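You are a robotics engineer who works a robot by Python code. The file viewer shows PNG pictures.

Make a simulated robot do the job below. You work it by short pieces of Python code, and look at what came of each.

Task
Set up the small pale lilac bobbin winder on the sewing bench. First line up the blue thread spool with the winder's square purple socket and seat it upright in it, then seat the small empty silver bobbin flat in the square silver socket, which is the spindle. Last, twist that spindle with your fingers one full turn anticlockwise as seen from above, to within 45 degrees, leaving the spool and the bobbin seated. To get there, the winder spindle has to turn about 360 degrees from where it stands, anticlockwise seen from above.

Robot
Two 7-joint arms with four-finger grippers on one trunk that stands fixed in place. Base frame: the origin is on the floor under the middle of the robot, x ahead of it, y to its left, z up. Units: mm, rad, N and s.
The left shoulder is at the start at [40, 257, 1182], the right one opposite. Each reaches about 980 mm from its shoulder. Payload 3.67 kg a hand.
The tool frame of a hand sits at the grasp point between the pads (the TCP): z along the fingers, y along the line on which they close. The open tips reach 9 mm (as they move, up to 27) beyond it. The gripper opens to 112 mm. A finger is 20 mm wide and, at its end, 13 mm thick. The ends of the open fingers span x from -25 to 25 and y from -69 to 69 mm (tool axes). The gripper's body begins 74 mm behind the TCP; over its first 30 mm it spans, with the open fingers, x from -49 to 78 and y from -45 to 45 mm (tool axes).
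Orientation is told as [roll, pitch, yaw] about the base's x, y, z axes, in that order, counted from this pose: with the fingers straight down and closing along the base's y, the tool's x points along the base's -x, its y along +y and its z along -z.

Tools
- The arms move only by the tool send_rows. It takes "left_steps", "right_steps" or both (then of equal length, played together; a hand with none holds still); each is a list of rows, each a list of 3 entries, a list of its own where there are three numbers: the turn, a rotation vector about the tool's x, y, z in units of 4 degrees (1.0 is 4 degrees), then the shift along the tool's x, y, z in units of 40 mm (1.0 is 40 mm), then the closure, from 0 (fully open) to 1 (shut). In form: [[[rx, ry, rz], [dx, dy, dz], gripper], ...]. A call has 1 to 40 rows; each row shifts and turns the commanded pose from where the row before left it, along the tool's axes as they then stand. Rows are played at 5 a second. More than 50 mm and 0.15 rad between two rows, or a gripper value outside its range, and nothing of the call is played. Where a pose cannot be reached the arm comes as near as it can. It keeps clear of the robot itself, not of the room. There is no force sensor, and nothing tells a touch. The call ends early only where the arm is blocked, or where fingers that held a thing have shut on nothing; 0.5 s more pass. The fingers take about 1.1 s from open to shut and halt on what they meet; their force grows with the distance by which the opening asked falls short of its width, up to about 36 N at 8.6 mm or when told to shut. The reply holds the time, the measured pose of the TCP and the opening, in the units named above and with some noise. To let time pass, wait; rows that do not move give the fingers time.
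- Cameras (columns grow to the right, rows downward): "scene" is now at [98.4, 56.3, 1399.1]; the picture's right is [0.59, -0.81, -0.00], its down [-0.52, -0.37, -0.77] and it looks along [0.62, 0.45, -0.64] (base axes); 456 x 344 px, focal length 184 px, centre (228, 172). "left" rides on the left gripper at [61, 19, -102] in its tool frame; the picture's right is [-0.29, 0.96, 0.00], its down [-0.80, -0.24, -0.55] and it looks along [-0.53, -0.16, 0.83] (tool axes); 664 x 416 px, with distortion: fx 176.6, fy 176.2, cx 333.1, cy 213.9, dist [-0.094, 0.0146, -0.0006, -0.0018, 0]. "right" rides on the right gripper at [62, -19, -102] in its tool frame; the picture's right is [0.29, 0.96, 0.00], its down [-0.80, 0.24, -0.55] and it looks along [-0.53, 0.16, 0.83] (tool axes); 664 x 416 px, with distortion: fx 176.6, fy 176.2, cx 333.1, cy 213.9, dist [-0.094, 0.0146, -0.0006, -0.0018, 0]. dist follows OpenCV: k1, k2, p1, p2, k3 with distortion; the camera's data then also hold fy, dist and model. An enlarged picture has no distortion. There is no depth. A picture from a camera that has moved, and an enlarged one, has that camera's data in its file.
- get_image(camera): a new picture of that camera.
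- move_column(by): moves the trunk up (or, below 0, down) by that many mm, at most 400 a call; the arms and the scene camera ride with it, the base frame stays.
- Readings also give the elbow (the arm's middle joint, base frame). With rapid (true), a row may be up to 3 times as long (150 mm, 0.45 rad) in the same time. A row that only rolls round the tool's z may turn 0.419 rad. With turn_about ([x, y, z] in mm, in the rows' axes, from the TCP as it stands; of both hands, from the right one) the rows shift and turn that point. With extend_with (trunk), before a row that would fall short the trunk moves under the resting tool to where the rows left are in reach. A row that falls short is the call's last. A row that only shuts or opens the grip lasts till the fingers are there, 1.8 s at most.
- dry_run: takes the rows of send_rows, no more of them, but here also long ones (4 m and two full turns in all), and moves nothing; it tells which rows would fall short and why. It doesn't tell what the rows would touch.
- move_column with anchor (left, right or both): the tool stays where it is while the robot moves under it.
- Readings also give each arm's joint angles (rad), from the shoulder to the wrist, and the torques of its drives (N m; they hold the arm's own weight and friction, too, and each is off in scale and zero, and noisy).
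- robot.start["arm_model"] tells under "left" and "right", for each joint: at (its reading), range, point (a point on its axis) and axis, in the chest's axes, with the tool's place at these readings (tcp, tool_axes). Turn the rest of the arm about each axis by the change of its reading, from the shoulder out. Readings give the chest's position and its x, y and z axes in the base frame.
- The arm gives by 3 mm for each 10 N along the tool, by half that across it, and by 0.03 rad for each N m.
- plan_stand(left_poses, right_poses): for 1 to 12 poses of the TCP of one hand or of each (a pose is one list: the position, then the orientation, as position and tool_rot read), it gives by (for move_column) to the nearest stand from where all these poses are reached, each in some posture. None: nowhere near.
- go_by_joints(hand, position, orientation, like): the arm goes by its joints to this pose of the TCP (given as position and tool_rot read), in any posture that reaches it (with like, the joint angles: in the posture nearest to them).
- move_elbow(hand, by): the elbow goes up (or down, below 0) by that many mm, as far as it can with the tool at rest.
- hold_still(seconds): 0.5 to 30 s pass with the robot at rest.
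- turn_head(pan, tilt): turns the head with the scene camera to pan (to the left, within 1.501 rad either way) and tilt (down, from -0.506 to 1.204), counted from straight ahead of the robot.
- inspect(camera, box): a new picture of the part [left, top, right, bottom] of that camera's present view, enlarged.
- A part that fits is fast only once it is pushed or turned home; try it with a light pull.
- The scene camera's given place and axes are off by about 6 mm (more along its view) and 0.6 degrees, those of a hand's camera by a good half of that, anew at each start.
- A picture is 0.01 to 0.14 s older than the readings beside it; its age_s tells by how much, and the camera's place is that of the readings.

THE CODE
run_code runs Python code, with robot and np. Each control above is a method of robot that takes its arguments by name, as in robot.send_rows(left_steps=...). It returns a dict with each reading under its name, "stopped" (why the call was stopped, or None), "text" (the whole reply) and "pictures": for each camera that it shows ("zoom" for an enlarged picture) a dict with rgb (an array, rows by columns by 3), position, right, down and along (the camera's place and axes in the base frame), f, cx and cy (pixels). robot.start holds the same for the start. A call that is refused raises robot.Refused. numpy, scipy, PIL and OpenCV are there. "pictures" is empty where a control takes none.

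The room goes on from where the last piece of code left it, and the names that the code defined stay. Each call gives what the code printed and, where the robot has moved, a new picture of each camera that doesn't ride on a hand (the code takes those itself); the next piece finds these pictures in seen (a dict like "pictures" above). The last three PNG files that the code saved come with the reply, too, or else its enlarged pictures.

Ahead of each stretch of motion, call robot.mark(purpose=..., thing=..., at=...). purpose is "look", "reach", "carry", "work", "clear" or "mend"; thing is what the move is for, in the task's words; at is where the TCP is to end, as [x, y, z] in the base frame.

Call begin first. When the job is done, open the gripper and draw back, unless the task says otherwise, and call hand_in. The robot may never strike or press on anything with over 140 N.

Request:
begin()

```text
The code runs in /workdir/runs/start0.
time_s: 0.0
left_position: [414.1, 551.5, 1153.2]
left_tool_rot: [-0.001, 0.002, 0.002]
left_finger_gap: 111.9
left_joint angles: [0.55, 1.792, -0.211, 1.833, 1.852, -1.85, 0.218]
left_joint torques: [11.22, 17.51, 11.4, -1.1, 0.12, 0.09, 0.01]
left_elbow: [28.7, 601.3, 1260.9]
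right_position: [499.4, 93.8, 1151.4]
right_tool_rot: [-0.003, 0.002, -0.001]
right_finger_gap: 112.1
right_joint angles: [1.745, 0.14, -1.302, 1.459, -1.428, 1.876, -1.777]
right_joint torques: [23.03, 1.9, 13.59, -0.5, -0.07, -0.02, -0.22]
right_elbow: [385.3, -274.5, 1250.5]
trunk travel left (down, up): [-302.0, 211.0]
chest position: [6.0, 2.2, 1181.3]
chest axes: [[1.0, 0.0, -0.0039], [0.0, 1.0, -0.0025], [0.0039, 0.0025, 1.0]]
head pan, tilt: [0.627, 0.688]
at 0 s; pictures: scene
```

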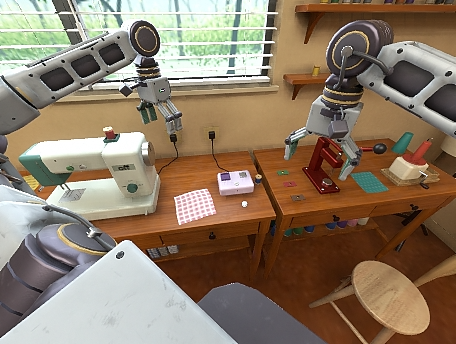

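```python
from PIL import Image
import json
print(robot.start.keys())
print(robot.start['arm_model'])
print(robot.start['text'])
r=robot.inspect(camera='scene',box=[205,155,281,215])
z0=r['pictures']['zoom']
print({k:v for k,v in z0.items() if k!='rgb'}, z0['rgb'].shape)
Image.fromarray(z0['rgb']).save('z0.png')
r=robot.get_image(camera='left'); pl0=r['pictures']['left']; Image.fromarray(pl0['rgb']).save('l0.png')
r=robot.get_image(camera='right'); pr0=r['pictures']['right']; Image.fromarray(pr0['rgb']).save('r0.png')
print({k:v for k,v in pl0.items() if k!='rgb'})
print({k:v for k,v in pr0.items() if k!='rgb'})
print(r)
```

```text
dict_keys(['stopped', 'text', 'time_s', 'left_position', 'left_tool_rot', 'left_finger_gap', 'left_joint angles', 'left_joint torques', 'left_elbow', 'right_position', 'right_tool_rot', 'right_finger_gap', 'right_joint angles', 'right_joint torques', 'right_elbow', 'trunk travel left (down, up)', 'chest position', 'chest axes', 'head pan, tilt', 'pictures', 'arm_model'])
{'left': {'at': [0.5503, 1.7928, -0.21084, 1.83225, 1.85162, -1.84935, 0.21904], 'range': [[-1.15192, 2.96706], [-0.40143, 2.56563], [-2.56563, 2.56563], [0.03491, 2.51327], [-2.86234, 2.86234], [-2.00713, 2.00713], [-3.00197, 3.00197]], 'point': [[35.4, 178.1, 1.5], [35.4, 253.5, 1.7], [23.2, 356.3, 21.7], [25.0, 597.7, 79.4], [149.1, 601.9, 124.0], [403.6, 545.2, 200.2], [404.0, 545.5, 145.2]], 'axis': [[0.0, -1.0, -0.0025], [0.8504, -0.0013, 0.5262], [0.1159, -0.975, -0.1897], [0.3239, 0.2177, -0.9207], [-0.937, 0.2084, -0.2804], [-0.2155, -0.9765, -0.0057], [-0.0067, -0.0043, 1.0]], 'slides': [False, False, False, False, False, False, False], 'tcp': [405.1, 546.2, -21.3], 'tool_axes': [[-1.0, -0.0018, -0.0067], [-0.0018, 1.0, 0.0043], [0.0067, 0.0043, -1.0]]}, 'right': {'at':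 [1.74515, 0.1398, -1.30132, 1.45927, -1.42698, 1.8764, -1.77675], 'range': [[-1.15192, 2.96706], [-0.40143, 2.56563], [-2.56563, 2.56563], [0.03491, 2.51327], [-2.86234, 2.86234], [-2.00713, 2.00713], [-3.00197, 3.00197]], 'point': [[35.4, -184.1, 0.6], [35.4, -259.6, 0.4], [138.2, -274.3, 18.9], [380.7, -277.9, 71.3], [436.4, -166.6, 115.0], [488.8, 86.7, 198.1], [489.1, 86.9, 143.2]], 'axis': [[0.0, -1.0, -0.0025], [0.1774, 0.0025, -0.9841], [0.9745, -0.1398, 0.1753], [-0.2075, -0.266, 0.9414], [0.193, 0.9323, 0.3059], [-0.9789, 0.2045, -0.0057], [0.0067, 0.0041, -1.0]], 'slides': [False, False, False, False, False, False, False], 'tcp': [490.3, 87.6, -23.3], 'tool_axes': [[-1.0, 0.0, -0.0067], [0.0, 1.0, 0.0041], [0.0067, 0.0041, -1.0]]}}
time_s: 0.0
left_position: [414.1, 551.5, 1153.2]
left_tool_rot: [-0.001, 0.002, 0.002]
left_finger_gap: 111.9
left_joint angles: [0.55, 1.792, -0.211, 1.833, 1.852, -1.85, 0.218]
left_joint torques: [11.22, 17.51, 11.4, -1.1, 0.12, 0.09, 0.01]
left_elbow: [28.7, 601.3, 1260.9]
right_position: [499.4, 93.8, 1151.4]
right_tool_rot: [-0.003, 0.002, -0.001]
right_finger_gap: 112.1
right_joint angles: [1.745, 0.14, -1.302, 1.459, -1.428, 1.876, -1.777]
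right_joint torques: [23.03, 1.9, 13.59, -0.5, -0.07, -0.02, -0.22]
right_elbow: [385.3, -274.5, 1250.5]
trunk travel left (down, up): [-302.0, 211.0]
chest position: [6.0, 2.2, 1181.3]
chest axes: [[1.0, 0.0, -0.0039], [0.0, 1.0, -0.0025], [0.0039, 0.0025, 1.0]]
head pan, tilt: [0.627, 0.688]
{'position': array([  98.4,   56.3, 1399.1]), 'right': array([ 5.860e-01, -8.103e-01, -2.000e-04]), 'down': array([-0.5171, -0.3738, -0.77  ]), 'along': array([ 0.6238,  0.4513, -0.6381]), 'f': 1053.1, 'cx': 142.0, 'cy': 97.5, 'age_s': 0.036} (344, 456, 3)
{'position': array([ 353.9,  571.8, 1255.8]), 'right': array([ 0.2863,  0.9581, -0.0016]), 'down': array([ 0.7981, -0.2376,  0.5537]), 'along': array([ 0.5302, -0.1597, -0.8327]), 'f': 176.6, 'cx': 333.1, 'cy': 213.9, 'fy': 176.2, 'dist': array([-0.094 ,  0.0146, -0.0006, -0.0018,  0.    ]), 'model': 'radial', 'age_s': 0.042}
{'position': array([ 437.4,   74.3, 1254.1]), 'right': array([-2.879e-01,  9.577e-01, -3.000e-04]), 'down': array([0.7976, 0.24  , 0.5534]), 'along': array([ 0.5301,  0.1591, -0.8328]), 'f': 176.6, 'cx': 333.1, 'cy': 213.9, 'fy': 176.2, 'dist': array([-0.094 ,  0.0146, -0.0006, -0.0018,  0.    ]), 'model': 'radial', 'age_s': 0.025}
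{'stopped': None, 'text': 'taken', 'taken': '', 'pictures': {'right': {'position': array([ 437.4,   74.3, 1254.1]), 'right': array([-2.879e-01,  9.577e-01, -3.000e-04]), 'down': array([0.7976, 0.24  , 0.5534]), 'along': array([ 0.5301,  0.1591, -0.8328]), 'f': 176.6, 'cx': 333.1, 'cy': 213.9, 'fy': 176.2, 'dist': array([-0.094 ,  0.0146, -0.0006, -0.0018,  0.    ]), 'model': 'radial', 'age_s': 0.025, 'rgb': array([[[ 94,  44,  18],
        [ 96,  45,  20],
        [ 95,  44,  18],
        ...,
        [138,  69,  26],
        [133,  64,  20],
        [132,  64,  19]],

       [[ 95,  44,  18],
        [ 94,  43,  17],
        [ 95,  44,  18],
        ...,
        [132,  64,  22],
        [129,  61,  18],
        [130,  62,  18]],

       [[ 95,  45,  17],
        [ 95,  44,  17],
        [ 94,  44,  17],
        ...,
        [129,  61,  18],
        [128,  61,  17],
        [128,  61,  16]],

       ...,

       [[147, 111,  74],
        [148, 113,  75],
        [148, 113,  75],
        ...,
        [159, 203, 153],
        [164, 207, 157],
        [169, 211, 161]],

       [[148, 112,  74],
        [149, 113,  76],
        [148, 113,  74],
        ...,
        [154, 199, 148],
        [159, 203, 151],
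        [164, 208, 154]],

       [[149, 113,  75],
        [149, 112,  75],
        [150, 114,  77],
        ...,
        [158, 204, 153],
        [157, 203, 150],
        [161, 206, 151]]], shape=(416, 664, 3), dtype=uint8)}}}
at 0 s; pictures: z0.png, l0.png, r0.png
```

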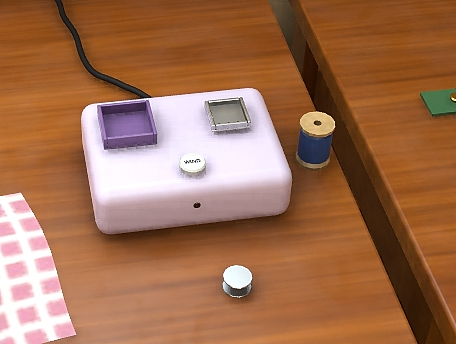

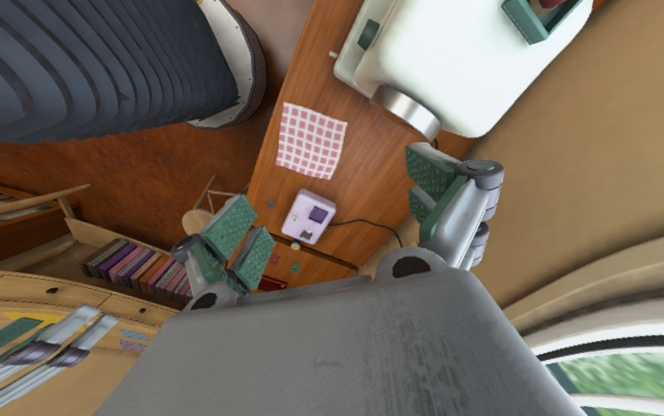

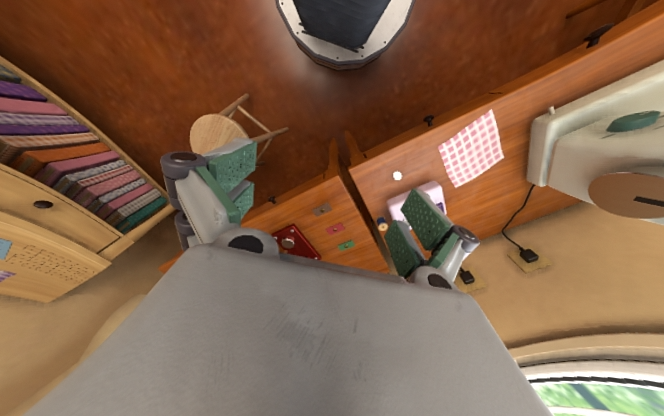

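```python
def zoom(cam,box,name=None):
    r=robot.inspect(camera=cam,box=list(box)); z=r['pictures']['zoom']
    if name: Image.fromarray(z['rgb']).save(name)
    return z
def meta(z): return {k:v for k,v in z.items() if k!='rgb'}
def up(z,name,s=2):
    im=Image.fromarray(z['rgb']); im.resize((im.width*s,im.height*s),Image.BICUBIC).save(name)
zl=zoom('left',[250,180,360,260]); up(zl,'zl.png'); print(meta(zl),zl['rgb'].shape)
zr=zoom('right',[355,165,465,240]); up(zr,'zr.png'); print(meta(zr),zr['rgb'].shape)
zs=zoom('scene',[212,165,272,210]); up(zs,'zs.png',3); print(meta(zs),zs['rgb'].shape)
```

```text
{'position': array([ 353.9,  571.8, 1255.8]), 'right': array([ 0.2863,  0.9581, -0.0016]), 'down': array([ 0.7981, -0.2376,  0.5537]), 'along': array([ 0.5302, -0.1597, -0.8327]), 'f': 892.0, 'cx': 478.4, 'cy': 175.2, 'age_s': 0.042} (415, 664, 3)
{'position': array([ 437.4,   74.3, 1254.1]), 'right': array([-2.879e-01,  9.577e-01, -3.000e-04]), 'down': array([0.7976, 0.24  , 0.5534]), 'along': array([ 0.5301,  0.1591, -0.8328]), 'f': 915.2, 'cx': -90.4, 'cy': 270.6, 'age_s': 0.025} (415, 664, 3)
{'position': array([  98.4,   56.3, 1399.1]), 'right': array([ 5.860e-01, -8.103e-01, -2.000e-04]), 'down': array([-0.5171, -0.3738, -0.77  ]), 'along': array([ 0.6238,  0.4513, -0.6381]), 'f': 1396.0, 'cx': 121.6, 'cy': 54.2, 'age_s': 0.036} (344, 456, 3)
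at 0 s; pictures: zl.png, zr.png, zs.png
```

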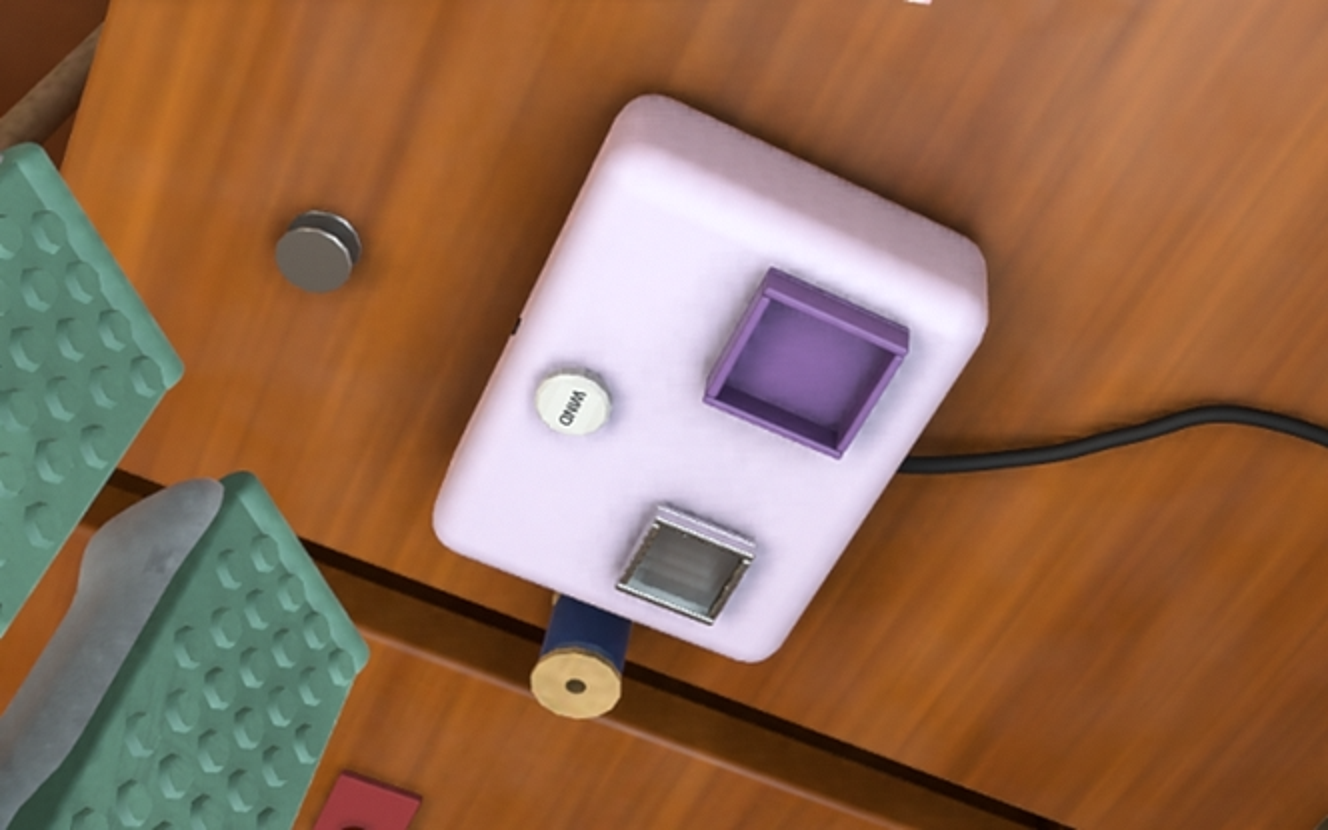

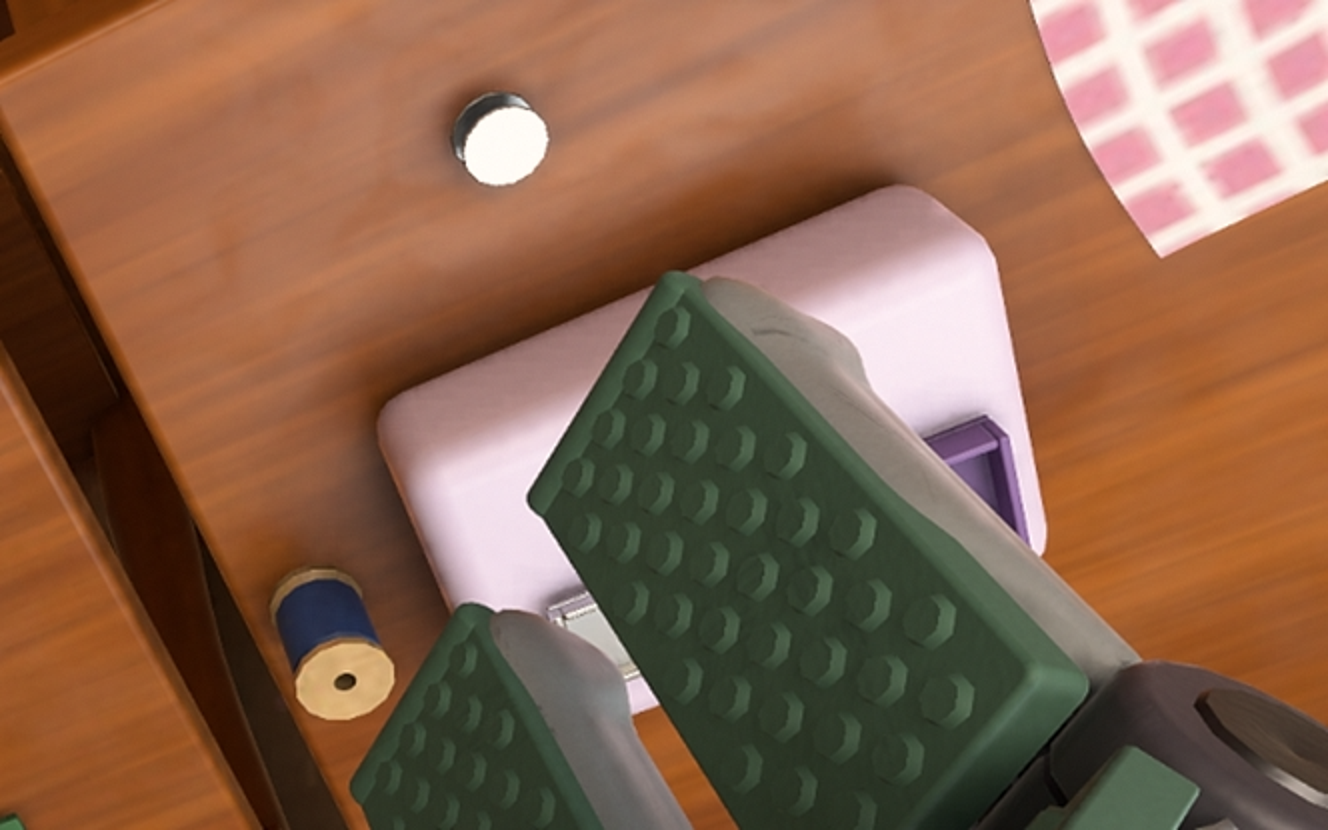

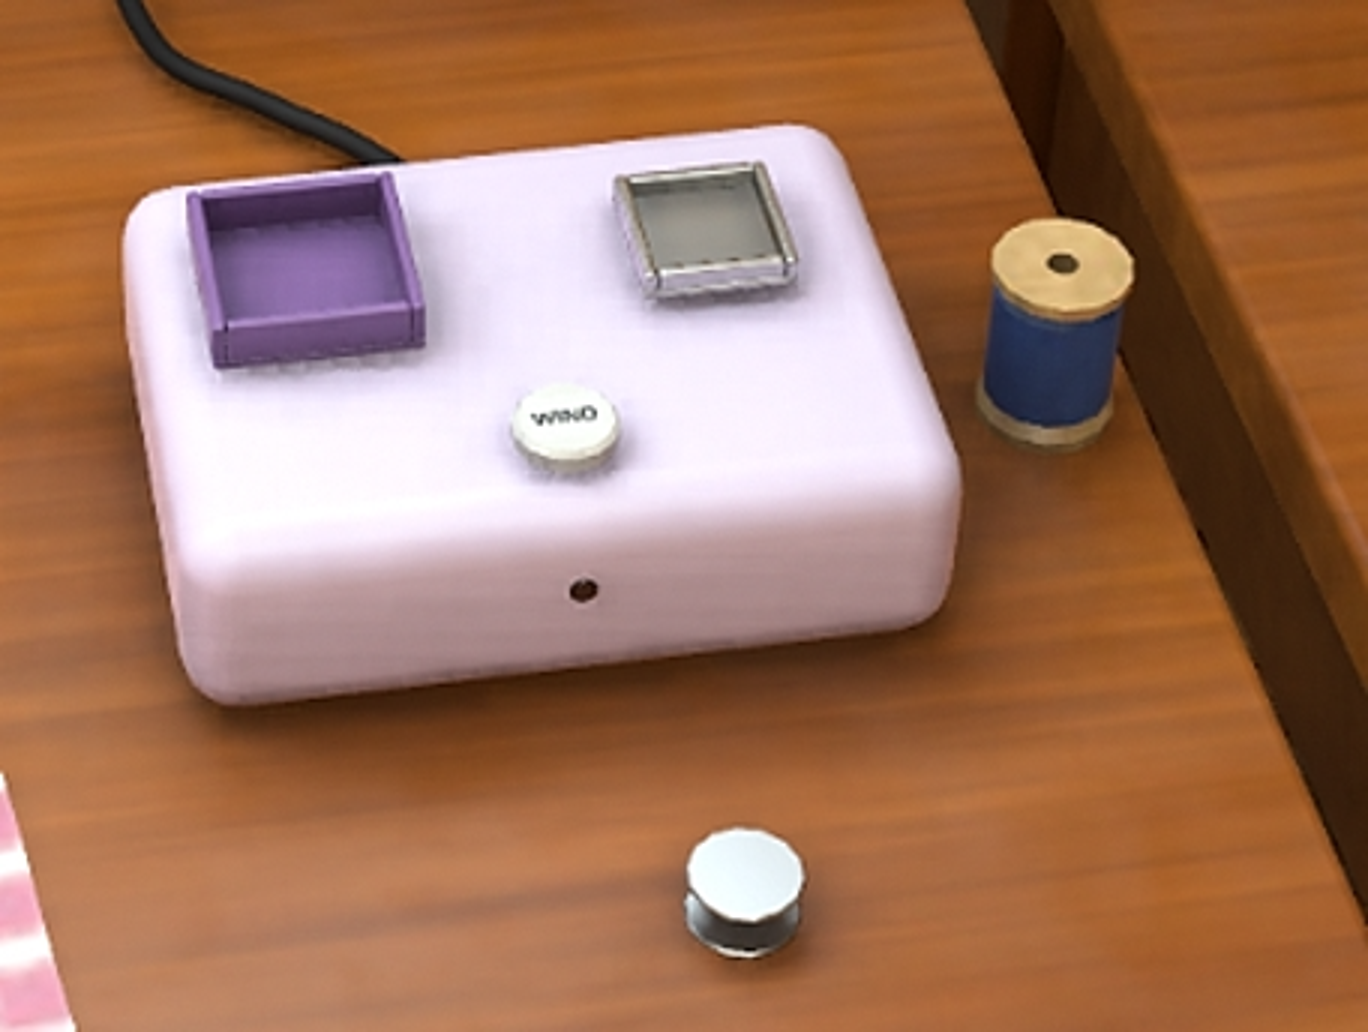

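```python
def ray(z,u,v,s=1):
    u=u/s; v=v/s
    d=z['along']+z['right']*(u-z['cx'])/z['f']+z['down']*(v-z['cy'])/z['f']
    return np.array(z['position'],float), d/np.linalg.norm(d)
def tri(*rays):
    A=np.zeros((3,3));b=np.zeros(3)
    for p,d in rays:
        M=np.eye(3)-np.outer(d,d);A+=M;b+=M@p
    x=np.linalg.solve(A,b)
    return x.round(1),[round(float(np.linalg.norm(np.cross(x-p,d))),1) for p,d in rays]
def onz(r,z):
    p,d=r; return p+d*(z-p[2])/d[2]
def proj(z,P,s=1):
    q=np.array(P,float)-z['position']; 
    return np.array([z['cx']+z['f']*(q@z['right'])/(q@z['along']), z['cy']+z['f']*(q@z['down'])/(q@z['along'])])*s
L=lambda u,v: ray(zl,u,v,2); R_=lambda u,v: ray(zr,u,v,2); S=lambda u,v: ray(zs,u,v,3)
print('spool top',tri(L(576,686),R_(345,681),S(1062,263)), tri(L(576,686),R_(345,681)))
print('bobbin top',tri(L(314,259),R_(507,146),S(746,873)),tri(L(314,259),R_(507,146)))
print('button',tri(L(572,404),S(565,421)))
print('purple FL',tri(L(765,288),R_(1003,436),S(214,327)),tri(L(765,288),R_(1003,436)))
print('purple FR',tri(L(704,399),S(425,304)))
print('purple BR',tri(L(840,458),S(391,171)))
print('purple BL',tri(L(909,349),S(187,192)))
print('silver FL',tri(L(656,520),S(649,275)))
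print('silver FR',tri(L(616,587),S(798,258)))
print('silver BR',tri(L(711,626),S(763,162)))
print('silver BL',tri(L(755,558),S(614,177)))
```

```text
spool top (array([722.2, 326.5, 818.9]), [2.6, 4.5, 2.0]) (array([722.4, 326.1, 817.1]), [3.5, 3.5])
bobbin top (array([562.1, 304. , 790.2]), [1.3, 3.4, 2.6]) (array([561.8, 303.8, 787.6]), [2.0, 2.0])
button (array([609.7, 377.9, 832.9]), [0.5, 0.5])
purple FL (array([584.5, 446. , 837.4]), [1.3, 3.7, 2.7]) (array([584.2, 446.1, 835. ]), [2.3, 2.3])
purple FR (array([616.5, 417. , 838. ]), [1.0, 1.0])
purple BR (array([647.8, 447.5, 837.2]), [0.7, 0.7])
purple BL (array([617.5, 478.3, 836.7]), [0.9, 0.9])
silver FL (array([654.2, 386.7, 835.7]), [0.2, 0.2])
silver FR (array([675.9, 364.6, 835.9]), [0.2, 0.2])
silver BR (array([699.2, 387.1, 835.4]), [0.2, 0.2])
silver BL (array([677. , 410. , 835.2]), [0.3, 0.3])
at 0 s; pictures: none, as the robot has not moved
```

```python
import cv2
def projd(p,P):
    q=np.array(P,float)-p['position']; x=(q@p['right'])/(q@p['along']); y=(q@p['down'])/(q@p['along'])
    if 'dist' in p:
        k1,k2,p1,p2,k3=p['dist']; r2=x*x+y*y; k=1+k1*r2+k2*r2*r2+k3*r2**3
        x,y=x*k+2*p1*x*y+p2*(r2+2*x*x), y*k+p1*(r2+2*y*y)+2*p2*x*y
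    return np.array([p['cx']+p['f']*x,p['cy']+p.get('fy',p['f'])*y])
def zoom_at(cam,P,w,name=None,s=2):
    p=robot.get_image(camera=cam)['pictures'][cam]
    u,v=projd(p,P); H,W=p['rgb'].shape[:2]; h=w*H/W
    z=zoom(cam,[int(round(u-w/2)),int(round(v-h/2)),int(round(u+w/2)),int(round(v+h/2))])
    if name: up(z,name,s)
    return z
def circ(c,r,z,n=48): 
    a=np.linspace(0,2*np.pi,n+1); return np.c_[c[0]+r*np.cos(a),c[1]+r*np.sin(a),np.full(n+1,z)]
def sq(c,w,z,yaw):
    a=np.radians(yaw)+np.pi/4+np.arange(5)*np.pi/2; r=w/np.sqrt(2); return np.c_[c[0]+r*np.cos(a),c[1]+r*np.sin(a),np.full(5,z)]
def overlay(z,curves,name,s=2):
    im=np.array(Image.fromarray(z['rgb']).resize((z['rgb'].shape[1]*s,z['rgb'].shape[0]*s),Image.BICUBIC))
    for c in curves:
        pts=np.array([proj(z,P,s) for P in c]); cv2.polylines(im,[(pts*16).astype(np.int32)],False,(255,0,0),1,cv2.LINE_AA,4)
    Image.fromarray(im).save(name)
# sizes from the scene zoom
def width(z,a,b,zz,s): return np.linalg.norm(onz(ray(z,*a,s),zz)-onz(ray(z,*b,s),zz))
print('spool d',width(zs,(991,263),(1134,263),819,3),width(zl,(531,684),(622,686),819,2),width(zr,(296,684),(395,678),819,2))
print('bobbin d',width(zs,(686,873),(806,873),790,3),width(zl,(276,259),(353,259),790,2),width(zr,(465,146),(549,146),790,2))
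def height_below(z,top,bot,ztop,s):
    P=onz(ray(z,*top,s),ztop); p,d=ray(z,*bot,s)
    t=((P-p)[:2]@d[:2])/(d[:2]@d[:2]); return ztop-(p+t*d)[2]
print('spool h',height_below(zs,(1062,311),(1044,452),819,3))
print('bobbin h',height_below(zs,(748,920),(745,959),790,3))
print('purple outer h',height_below(zs,(320,317),(320,358),837,3),'inner',height_below(zs,(295,188),(296,221),837,3))
print('silver outer h',height_below(zs,(722,268),(721,293),835.5,3),'inner',height_below(zs,(690,176),(690,195),835.5,3))
a=zoom_at('scene',[676.6,387.1,832],24,'a.png',2)
b=zoom_at('scene',[562,304,785],20,'b.png',2)
c=zoom('scene',[180,60,400,230]); up(c,'c.png',2)
```

```text
spool d 30.16548169900045 30.500890079184984 29.48902402515292
bobbin d 22.702538002722378 23.378887312272205 22.36103921450894
spool h 40.34977391412906
bobbin h 11.235027955966416
purple outer h 11.153941712424057 inner 9.056502736252469
silver outer h 6.805785529702916 inner 5.196049105418638
at 0 s; pictures: a.png, b.png, c.png
```

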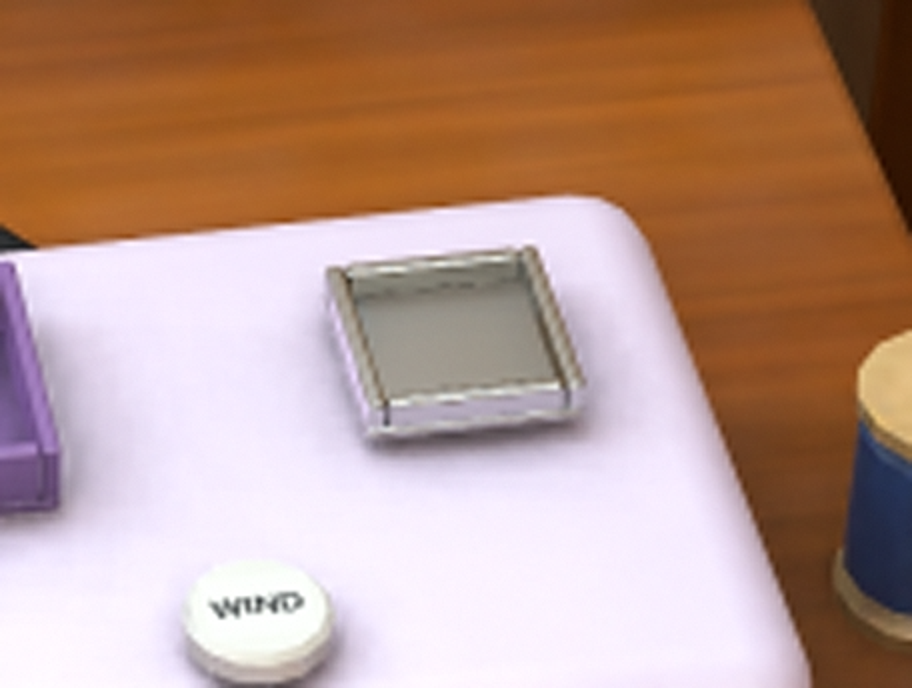

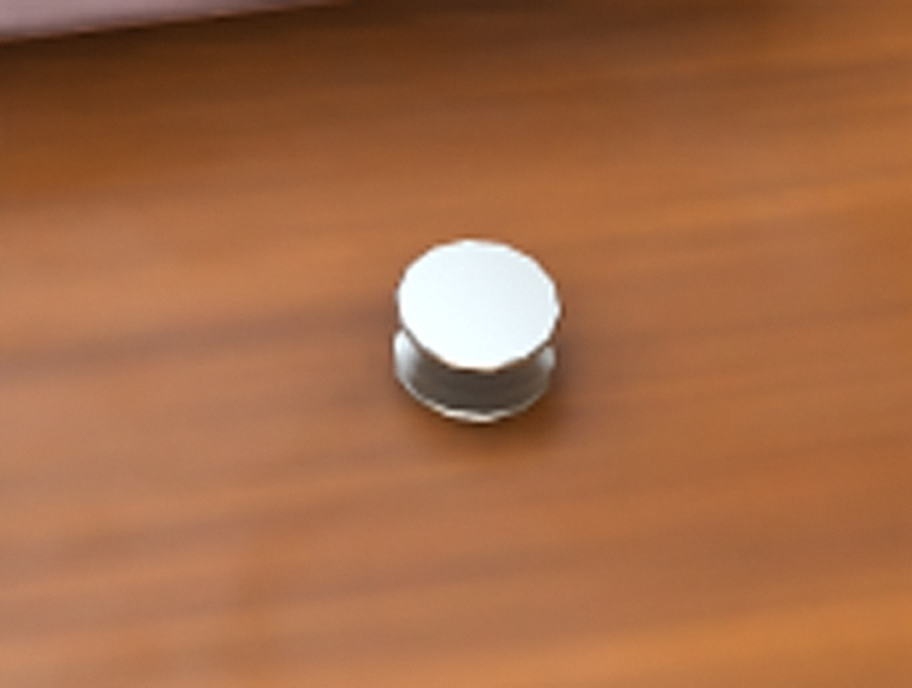

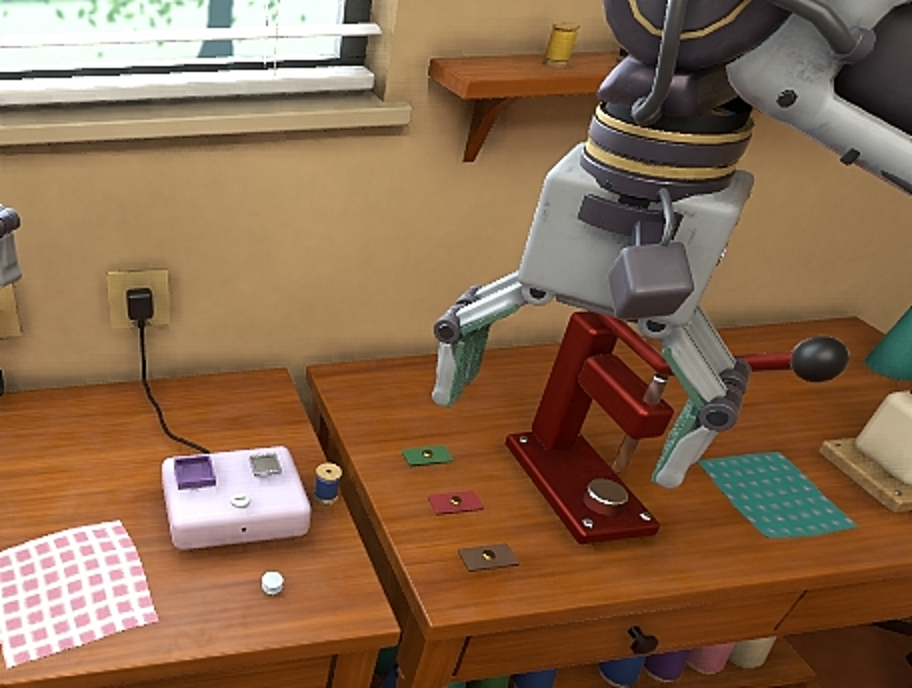

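```python
from scipy.spatial.transform import Rotation as Rot, Slerp
R0=np.diag([-1.,1,-1])
def Rtool(rpy): return Rot.from_euler('xyz',rpy).as_matrix()@R0
def Ryaw(deg): return Rtool([0,0,np.radians(deg)])
cmdP=np.array(robot.start['left_position'],float); cmdR=Ryaw(0); cmdG=0.0
def g_of(gap): return float(np.clip(1-gap/112.,0,1))
def rows_for(poses,P=None,R=None):
    P=cmdP.copy() if P is None else P; R=cmdR.copy() if R is None else R; rows=[]
    for p,r,g in poses:
        d=R.T@(np.array(p,float)-P); w=Rot.from_matrix(R.T@r).as_rotvec()
        rows.append([(np.degrees(w)/4).tolist(),(d/40).tolist(),float(g)]); P=np.array(p,float);R=r
    return rows
for yaw in (-45.5,):
    poses=[([600,400,1050],Ryaw(yaw/2),0),([722,326,900],Ryaw(yaw),0),([722,326,822],Ryaw(yaw),0),([722,326,900],Ryaw(yaw),0),([616,447,900],Ryaw(yaw),0),([616,447,870],Ryaw(yaw),0),([562,304,900],Ryaw(yaw),0),([562,304,810],Ryaw(yaw),0),([676,387,857],Ryaw(yaw),0),([676,387,857],Ryaw(yaw+90),0),([676,387,857],Ryaw(yaw+180),0)]
    print(robot.dry_run(left_steps=rows_for(poses))['text'])
print(robot.plan_stand(left_poses=[[722,326,822,0,0,-0.794],[562,304,810,0,0,-0.794],[676,387,857,0,0,2.35],[676,387,857,0,0,-2.36]])['text'])
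f1=zoom('left',[170,180,290,300]); up(f1,'f1.png',2)
f2=zoom('left',[390,130,510,250]); up(f2,'f2.png',2)
f3=zoom_at('scene',[414,551,1170],70,'f3.png',2)
print(meta(f1),meta(f2),meta(f3))
```

```text
every row is in reach
by: -100.0
{'position': array([ 353.9,  571.8, 1255.8]), 'right': array([ 0.2863,  0.9581, -0.0016]), 'down': array([ 0.7981, -0.2376,  0.5537]), 'along': array([ 0.5302, -0.1597, -0.8327]), 'f': 553.4, 'cx': 681.9, 'cy': 115.1, 'age_s': 0.042} {'position': array([ 353.9,  571.8, 1255.8]), 'right': array([ 0.2863,  0.9581, -0.0016]), 'down': array([ 0.7981, -0.2376,  0.5537]), 'along': array([ 0.5302, -0.1597, -0.8327]), 'f': 541.3, 'cx': -63.7, 'cy': 290.9, 'age_s': 0.042} {'position': array([  98.4,   56.3, 1399.1]), 'right': array([ 5.860e-01, -8.103e-01, -2.000e-04]), 'down': array([-0.5171, -0.3738, -0.77  ]), 'along': array([ 0.6238,  0.4513, -0.6381]), 'f': 1192.2, 'cx': 682.3, 'cy': 532.2, 'age_s': 0.036}
at 0 s; pictures: scene, f1.png, f2.png, f3.png
```

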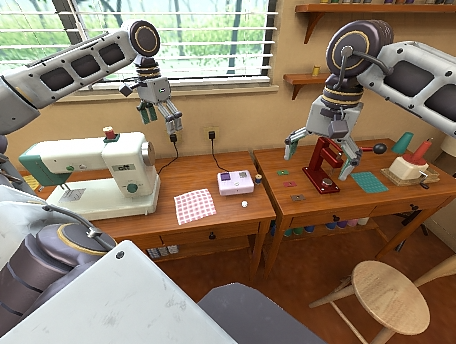

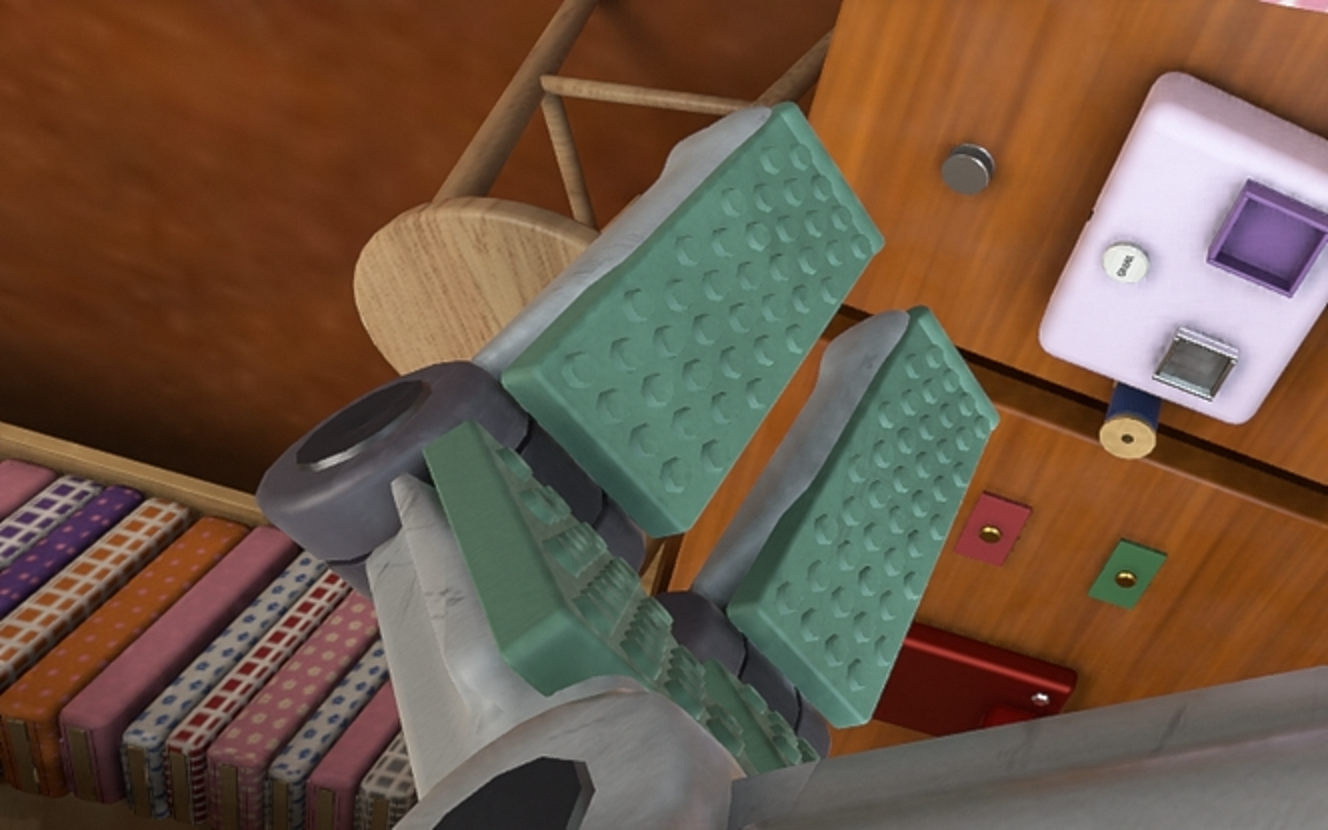

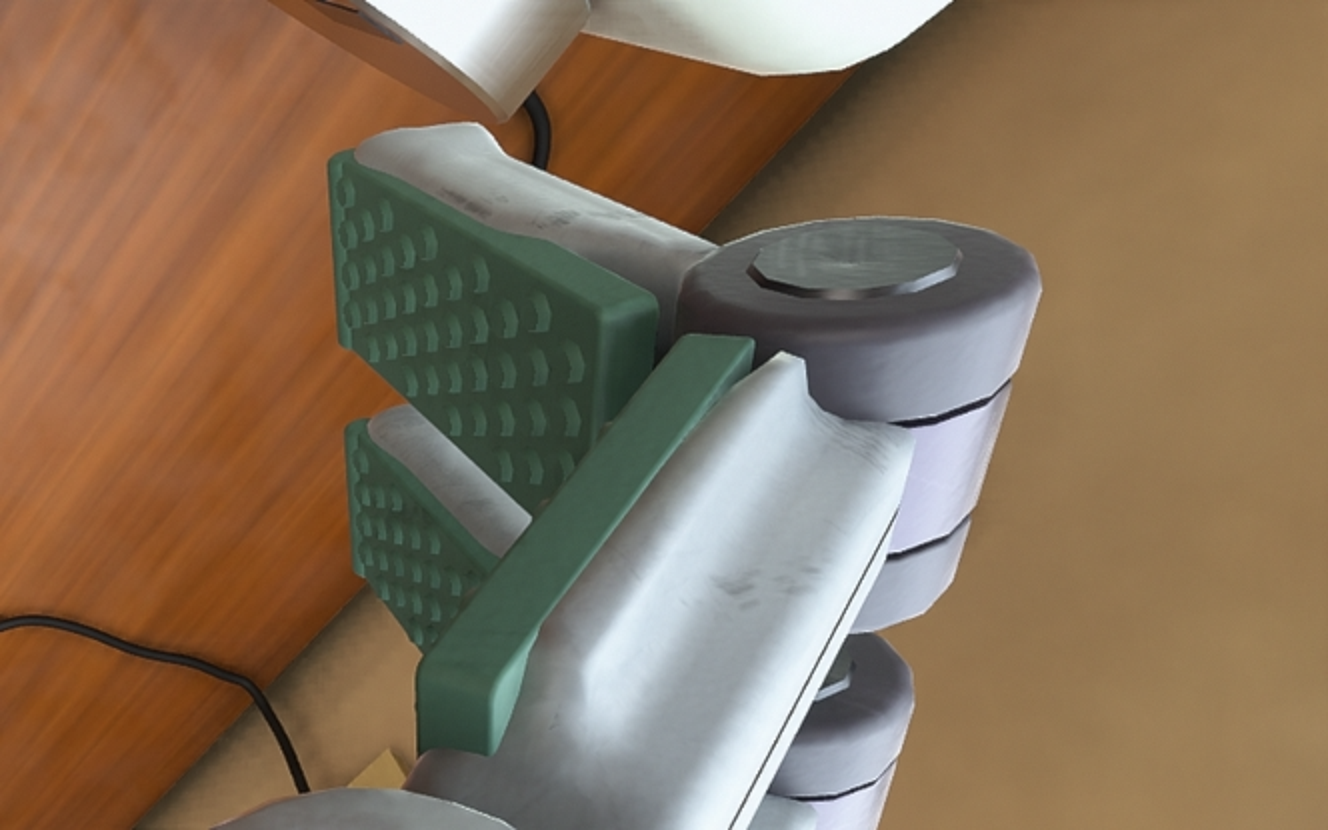

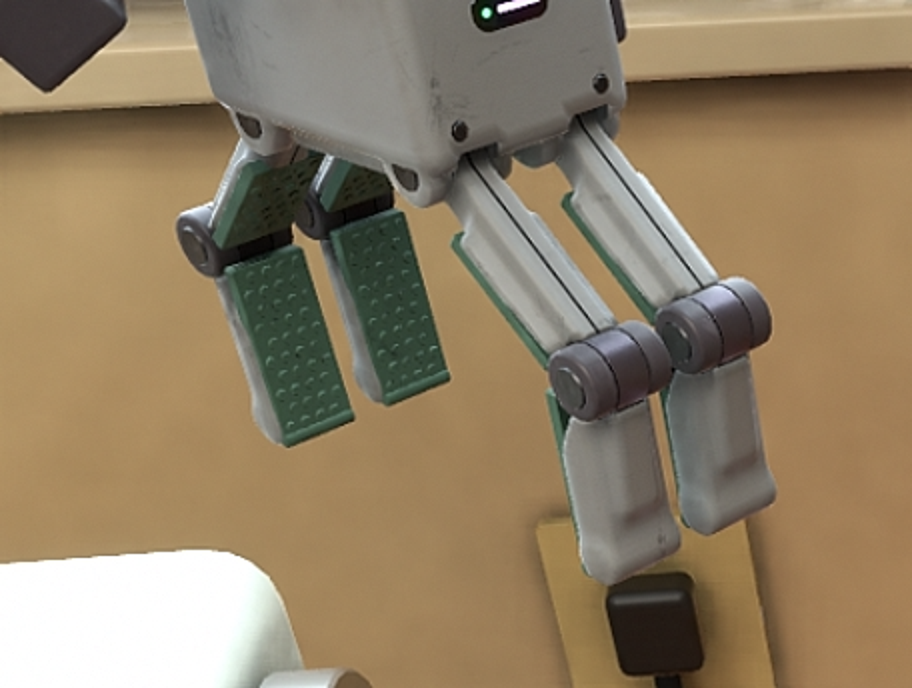

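```python
from scipy.optimize import least_squares
st=robot.start
Pm=np.array(st['left_position']); Rm=Rtool(st['left_tool_rot'])
camT=Rm.T@(pl0['position']-Pm); camR=Rm.T@np.c_[pl0['right'],pl0['down'],pl0['along']]
print(camT,camR)
def nrm(z,u,v,s): return np.array([(u/s-z['cx'])/z['f'],(v/s-z['cy'])/z['f']])
tips=[(f1,793,101,25,-56),(f1,886,243,5,-56),(f1,924,306,-5,-56),(f1,1000,419,-25,-56),(f2,328,157,25,56),(f2,339,347,5,56),(f2,345,424,-5,56),(f2,353,574,-25,56)]
for z,u,v,x,y in tips:
    d=camR@np.r_[nrm(z,u,v,2),1]; print(x,y,(camT+d*(9-camT[2])/d[2]).round(1))
sc=st['pictures']['scene']
def rayd(p,u,v):
    K=np.array([[p['f'],0,p['cx']],[0,p['fy'],p['cy']],[0,0,1]])
    x,y=cv2.undistortPoints(np.array([[[u,v]]],float),K,p['dist'])[0,0]
    d=p['along']+x*p['right']+y*p['down']; return p['position'],d/np.linalg.norm(d)
print('handwheel',tri(ray(sc,152,153),rayd(pr0,632,195)))
print('machine base corner',onz(ray(sc,156,213),778),onz(rayd(pr0,528,180),778))
print('wall foot',onz(ray(sc,200,155),778),onz(ray(sc,250,150),778))
print('red card',tri(ray(c,456,500,2),ray(f1,990,533,2)))
```

```text
[  60.36435917   20.31786965 -102.49984544] [[-2.88218250e-01 -7.96514210e-01 -5.31543879e-01]
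 [ 9.57526029e-01 -2.39750898e-01 -1.59928361e-01]
 [ 6.60400957e-05 -5.55054665e-01  8.31798920e-01]]
25 -56 [ 24.3 -57.5   9. ]
5 -56 [  4.1 -57.5   9. ]
-5 -56 [ -5.9 -57.9   9. ]
-25 -56 [-26.3 -57.7   9. ]
25 56 [24.2 56.1  9. ]
5 56 [ 3.8 56.   9. ]
-5 56 [-5.8 56.1  9. ]
-25 56 [-26.8  55.9   9. ]
handwheel (array([ 399. ,  627.1, 1011.4]), [1.3, 1.3])
machine base corner [312.1440159  581.98573897 778.        ] [435.21042591 727.99168539 778.        ]
wall foot [736.50865357 724.0671275  778.        ] [958.42402478 510.28487397 778.        ]
red card (array([803. , 193.9, 786.4]), [0.3, 0.3])
at 0 s; pictures: none, as the robot has not moved
```

```python
cmdYaw=0.0
def ease(n):
    t=np.arange(1,n+1)/n; return 0.5-0.5*np.cos(np.pi*t)
def path(pts,yaw=None,g=None,vmax=42,wmax=7.5,n=None,round_r=25,gspan=(0,1)):
    pts=[cmdP.copy()]+[np.array(p,float) for p in pts]
    yaw=cmdYaw if yaw is None else yaw; g=cmdG if g is None else g
    dense=[pts[0]]
    for i in range(1,len(pts)-1):
        a,b,c_=pts[i-1],pts[i],pts[i+1]; la=np.linalg.norm(b-a); lb=np.linalg.norm(c_-b)
        ra=min(round_r,la*0.5); rb=min(round_r,lb*0.5)
        p0=b+(a-b)/la*ra; p2=b+(c_-b)/lb*rb
        for t in np.linspace(0,1,15): dense.append((1-t)**2*p0+2*t*(1-t)*b+t*t*p2)
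    dense.append(pts[-1]); dense=np.array(dense)
    s=np.r_[0,np.cumsum(np.linalg.norm(np.diff(dense,axis=0),axis=1))]+np.arange(len(dense))*1e-9
    if n is None: n=int(max(2,np.ceil(s[-1]*np.pi/2/vmax),np.ceil(abs(yaw-cmdYaw)*np.pi/2/wmax)))
    out=[]
    for e in ease(n):
        ge=np.clip((e-gspan[0])/(gspan[1]-gspan[0]),0,1)
        out.append((np.array([np.interp(e*s[-1],s,dense[:,k]) for k in range(3)]),cmdYaw+(yaw-cmdYaw)*e,cmdG+(g-cmdG)*ge))
    return out
def show(r):
    for k in ('stopped','time_s','left_position','left_tool_rot','left_finger_gap','left_joint angles','left_joint torques','left_elbow','chest position'): print(k,r.get(k))
def play(pl,dry=False):
    global cmdP,cmdR,cmdG,cmdYaw,last
    rows=rows_for([(p,Ryaw(y),g) for p,y,g in pl])
    if dry: print(len(rows),robot.dry_run(left_steps=rows)['text']); return
    r=robot.send_rows(left_steps=rows)
    cmdP=np.array(pl[-1][0],float); cmdYaw=pl[-1][1]; cmdR=Ryaw(cmdYaw); cmdG=pl[-1][2]; last=r
    print('rows',len(rows),'cmd',cmdP.round(1),round(cmdYaw,1),round(np.radians(cmdYaw),3),round(cmdG,3)); show(r); 
    if r['stopped']: print(r['text'])
    return r
robot.mark(purpose='reach',thing='blue thread spool',at=[722,326,822])
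r=play(path([[722,326,930],[722,326,885]],yaw=-45.5,g=g_of(58),round_r=60))
print(r['text'],r['pictures'].keys())
p1=robot.get_image(camera='left')['pictures']['left']; up(p1,'p1.png',2); print(meta(p1))
```

```text
rows 18 cmd [722. 326. 885.] -45.5 -0.794 0.482
stopped None
time_s 3.3
left_position [703.0, 340.2, 939.1]
left_tool_rot [-0.004, 0.003, -0.684]
left_finger_gap 63.8
left_joint angles [-1.147, 2.552, 0.744, 1.168, 2.15, -1.223, -0.36]
left_joint torques [31.1, 2.32, 8.43, -5.0, 0.12, 0.01, 0.07]
left_elbow [327.2, 434.5, 1288.0]
chest position [6.6, 1.2, 1179.5]
time_s: 3.3
left_position: [703.0, 340.2, 939.1]
left_tool_rot: [-0.004, 0.003, -0.684]
left_finger_gap: 63.8
left_joint angles: [-1.147, 2.552, 0.744, 1.168, 2.15, -1.223, -0.36]
left_joint torques: [31.1, 2.32, 8.43, -5.0, 0.12, 0.01, 0.07]
left_elbow: [327.2, 434.5, 1288.0]
left hand out of reach, approached as far as the arm can: row 14 (row 14: joint 1, 2 at its end (1 is at the shoulder); short by 8.0 mm and 0.017 rad)
right_position: [498.7, 94.2, 1153.1]
right_tool_rot: [-0.003, 0.002, -0.001]
right_finger_gap: 112.1
right_joint angles: [1.747, 0.138, -1.3, 1.463, -1.426, 1.878, -1.77]
right_joint torques: [22.96, 2.0, 13.52, -0.18, 0.06, 0.03, -0.28]
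right_elbow: [385.4, -274.2, 1250.1]
left joints allow a turn about the tool's z of: [2.618, -3.316]
trunk travel left (down, up): [-302.0, 211.0]
chest position: [6.6, 1.2, 1179.5]
chest axes: [[1.0, 0.0001, -0.0055], [-0.0001, 1.0, -0.0016], [0.0055, 0.0016, 1.0]]
head pan, tilt: [0.627, 0.688] dict_keys([])
{'position': array([ 667.3,  393. , 1042.4]), 'right': array([ 0.829 ,  0.5591, -0.0055]), 'down': array([ 0.4692, -0.6903,  0.5508]), 'along': array([ 0.3041, -0.4592, -0.8347]), 'f': 176.6, 'cx': 333.1, 'cy': 213.9, 'fy': 176.2, 'dist': array([-0.094 ,  0.0146, -0.0006, -0.0018,  0.    ]), 'model': 'radial', 'age_s': 0.048}
at 3 s; pictures: scene, p1.png
```

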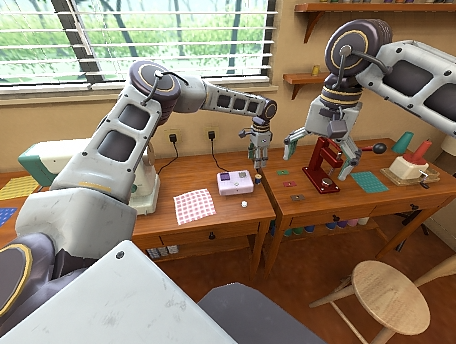

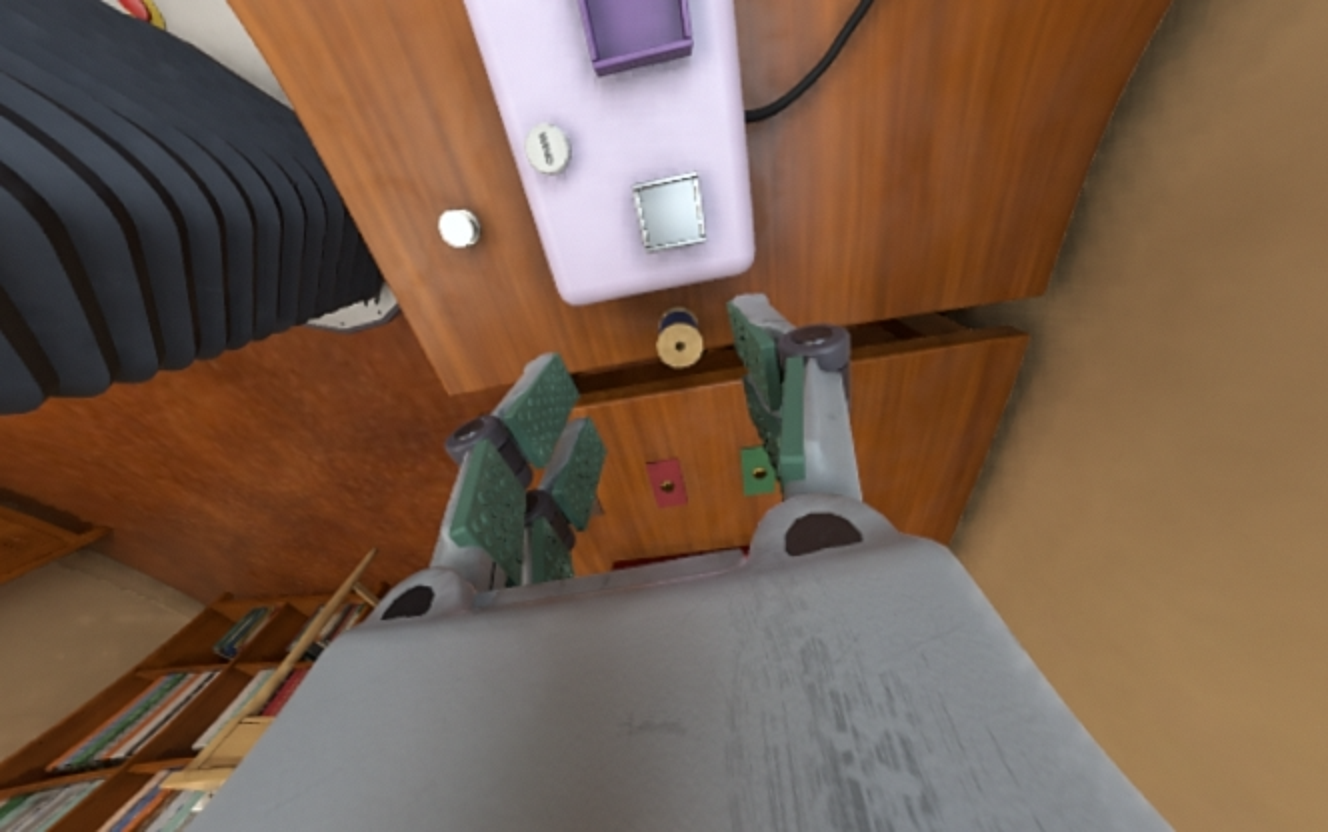

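```python
am=robot.start['arm_model']['left']
def fk(q):
    pts=np.array(am['point'],float); ax=np.array(am['axis'],float)
    Rr=np.eye(3); t=np.zeros(3); js=[]
    for i in range(7):
        js.append(Rr@pts[i]+t)
        Ri=Rot.from_rotvec(ax[i]/np.linalg.norm(ax[i])*(q[i]-am['at'][i])).as_matrix()
        t=Rr@(pts[i]-Ri@pts[i])+t; Rr=Rr@Ri
    return Rr@np.array(am['tcp'])+t, Rr@np.array(am['tool_axes']).T, js
q=np.array(last['left_joint angles']); Cp=np.array(last['chest position']); CR=np.array(last['chest axes']).T
p,Rr,js=fk(q); print(CR@p+Cp,CR@js[3]+Cp); off=np.array(last['left_position'])-(CR@p+Cp)
rng=np.array(am['range'])
def ik_margin(P,yaw,dz,q0):
    def res(q):
        p,Rr,js=fk(q); e=CR@p+Cp+off+[0,0,dz]-P; w=Rot.from_matrix((CR@Rr).T@Ryaw(yaw)).as_rotvec()
        m=np.minimum(q-rng[:,0],rng[:,1]-q)
        return np.r_[e,w*300,np.maximum(0,0.4-m)*3,(q-q0)*0.05]
    s=least_squares(res,q0); q=s.x
    return q,np.minimum(q-rng[:,0],rng[:,1]-q).min(),np.linalg.norm(res(q)[:3]),CR@fk(q)[2][3]+Cp+[0,0,dz]
for dz in (0,-60,-100,-150,-200,-250):
    print('dz',dz)
    for P in ([722,326,822],[616,447,870],[562,304,810],[676,387,857]):
        qq,m,e,el=ik_margin(np.array(P),-45.5,dz,q); print('  ',P,qq.round(2),round(m,2),round(e,1),el.round())
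Pm=np.array(last['left_position']);Rm=Rtool(last['left_tool_rot'])
print(robot.dry_run(left_steps=rows_for([([722,326,885],Ryaw(-45.5),0.48),([722,326,822],Ryaw(-45.5),0.48)],Pm,Rm))['text'])
v1s=zoom_at('left',[676.6,387.1,835],90,'a.png'); v1p=zoom_at('left',[722,326,810],90,'b.png'); v1b=zoom_at('left',[590,345,810],130,'c.png')
print(meta(v1s))
```

```text
[699.38945831 336.56033088 942.14277754] [ 329.35458071  431.91902304 1283.74825336]
dz 0
   [722, 326, 822] [-1.36  2.69  0.66  0.98  2.26 -1.06 -0.54] -0.21 0.0 [ 365.  389. 1224.]
   [616, 447, 870] [-0.99  2.33  0.44  1.45  2.13 -1.01 -0.55] 0.16 0.0 [ 269.  500. 1294.]
   [562, 304, 810] [-1.08  2.42  0.54  1.73  1.92 -0.86 -0.11] 0.07 0.0 [ 298.  473. 1286.]
   [676, 387, 857] [-1.18  2.51  0.58  1.23  2.2  -1.04 -0.54] -0.02 0.0 [ 324.  448. 1269.]
dz -60
   [722, 326, 822] [-1.26  2.65  0.7   1.04  2.22 -1.14 -0.51] -0.11 0.0 [ 354.  402. 1194.]
   [616, 447, 870] [-0.9   2.28  0.49  1.47  2.09 -1.13 -0.54] 0.26 0.0 [ 249.  510. 1249.]
   [562, 304, 810] [-0.97  2.36  0.57  1.78  1.93 -0.98 -0.12] 0.18 0.0 [ 275.  489. 1246.]
   [676, 387, 857] [-1.08  2.47  0.62  1.27  2.17 -1.14 -0.52] 0.07 0.0 [ 308.  459. 1231.]
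dz -100
   [722, 326, 822] [-1.21  2.63  0.73  1.06  2.21 -1.21 -0.5 ] -0.07 0.0 [ 347.  408. 1171.]
   [616, 447, 870] [-0.85  2.26  0.54  1.47  2.07 -1.22 -0.53] 0.3 0.0 [ 237.  516. 1215.]
   [562, 304, 810] [-0.91  2.33  0.61  1.79  1.95 -1.07 -0.13] 0.24 0.0 [ 260.  497. 1216.]
   [676, 387, 857] [-1.04  2.45  0.66  1.27  2.16 -1.22 -0.51] 0.12 0.0 [ 299.  464. 1203.]
dz -150
   [722, 326, 822] [-1.15  2.61  0.77  1.07  2.19 -1.29 -0.49] -0.05 0.0 [ 339.  412. 1139.]
   [616, 447, 870] [-0.81  2.23  0.62  1.46  2.05 -1.34 -0.52] 0.34 0.0 [ 227.  521. 1170.]
   [562, 304, 810] [-0.85  2.29  0.67  1.8   1.96 -1.19 -0.13] 0.28 0.0 [ 244.  507. 1173.]
   [676, 387, 857] [-0.99  2.43  0.71  1.26  2.14 -1.32 -0.51] 0.13 0.0 [ 289.  468. 1165.]
dz -200
   [722, 326, 822] [-1.1   2.6   0.82  1.05  2.17 -1.38 -0.49] -0.04 0.0 [ 332.  414. 1103.]
   [616, 447, 870] [-0.79  2.21  0.71  1.42  2.03 -1.46 -0.52] 0.35 0.0 [ 221.  523. 1124.]
   [562, 304, 810] [-0.81  2.25  0.75  1.79  1.98 -1.3  -0.14] 0.31 0.0 [ 232.  513. 1128.]
   [676, 387, 857] [-0.95  2.42  0.78  1.23  2.12 -1.42 -0.51] 0.14 0.0 [ 283.  469. 1124.]
dz -250
   [722, 326, 822] [-1.07  2.61  0.88  1.01  2.15 -1.48 -0.5 ] -0.04 0.0 [ 328.  412. 1065.]
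   [616, 447, 870] [-0.78  2.21  0.81  1.37  2.02 -1.58 -0.52] 0.35 0.0 [ 220.  522. 1078.]
   [562, 304, 810] [-0.79  2.23  0.83  1.76  2.   -1.42 -0.14] 0.33 0.0 [ 224.  517. 1081.]
   [676, 387, 857] [-0.93  2.43  0.85  1.18  2.11 -1.53 -0.52] 0.14 0.0 [ 280.  466. 1083.]
left hand would fall short: row 1, 2 (row 1: joint 1, 2 at its end (1 is at the shoulder); short by 56.0 mm and 0.105 rad; another posture of the arm reaches the last pose; with extend_with the robot looks for a place from which the rows are in reach)
{'position': array([ 667.3,  393. , 1042.4]), 'right': array([ 0.829 ,  0.5591, -0.0055]), 'down': array([ 0.4692, -0.6903,  0.5508]), 'along': array([ 0.3041, -0.4592, -0.8347]), 'f': 1165.0, 'cx': 295.5, 'cy': 904.4, 'age_s': 0.048}
at 3 s; pictures: scene, a.png, b.png, c.png
```

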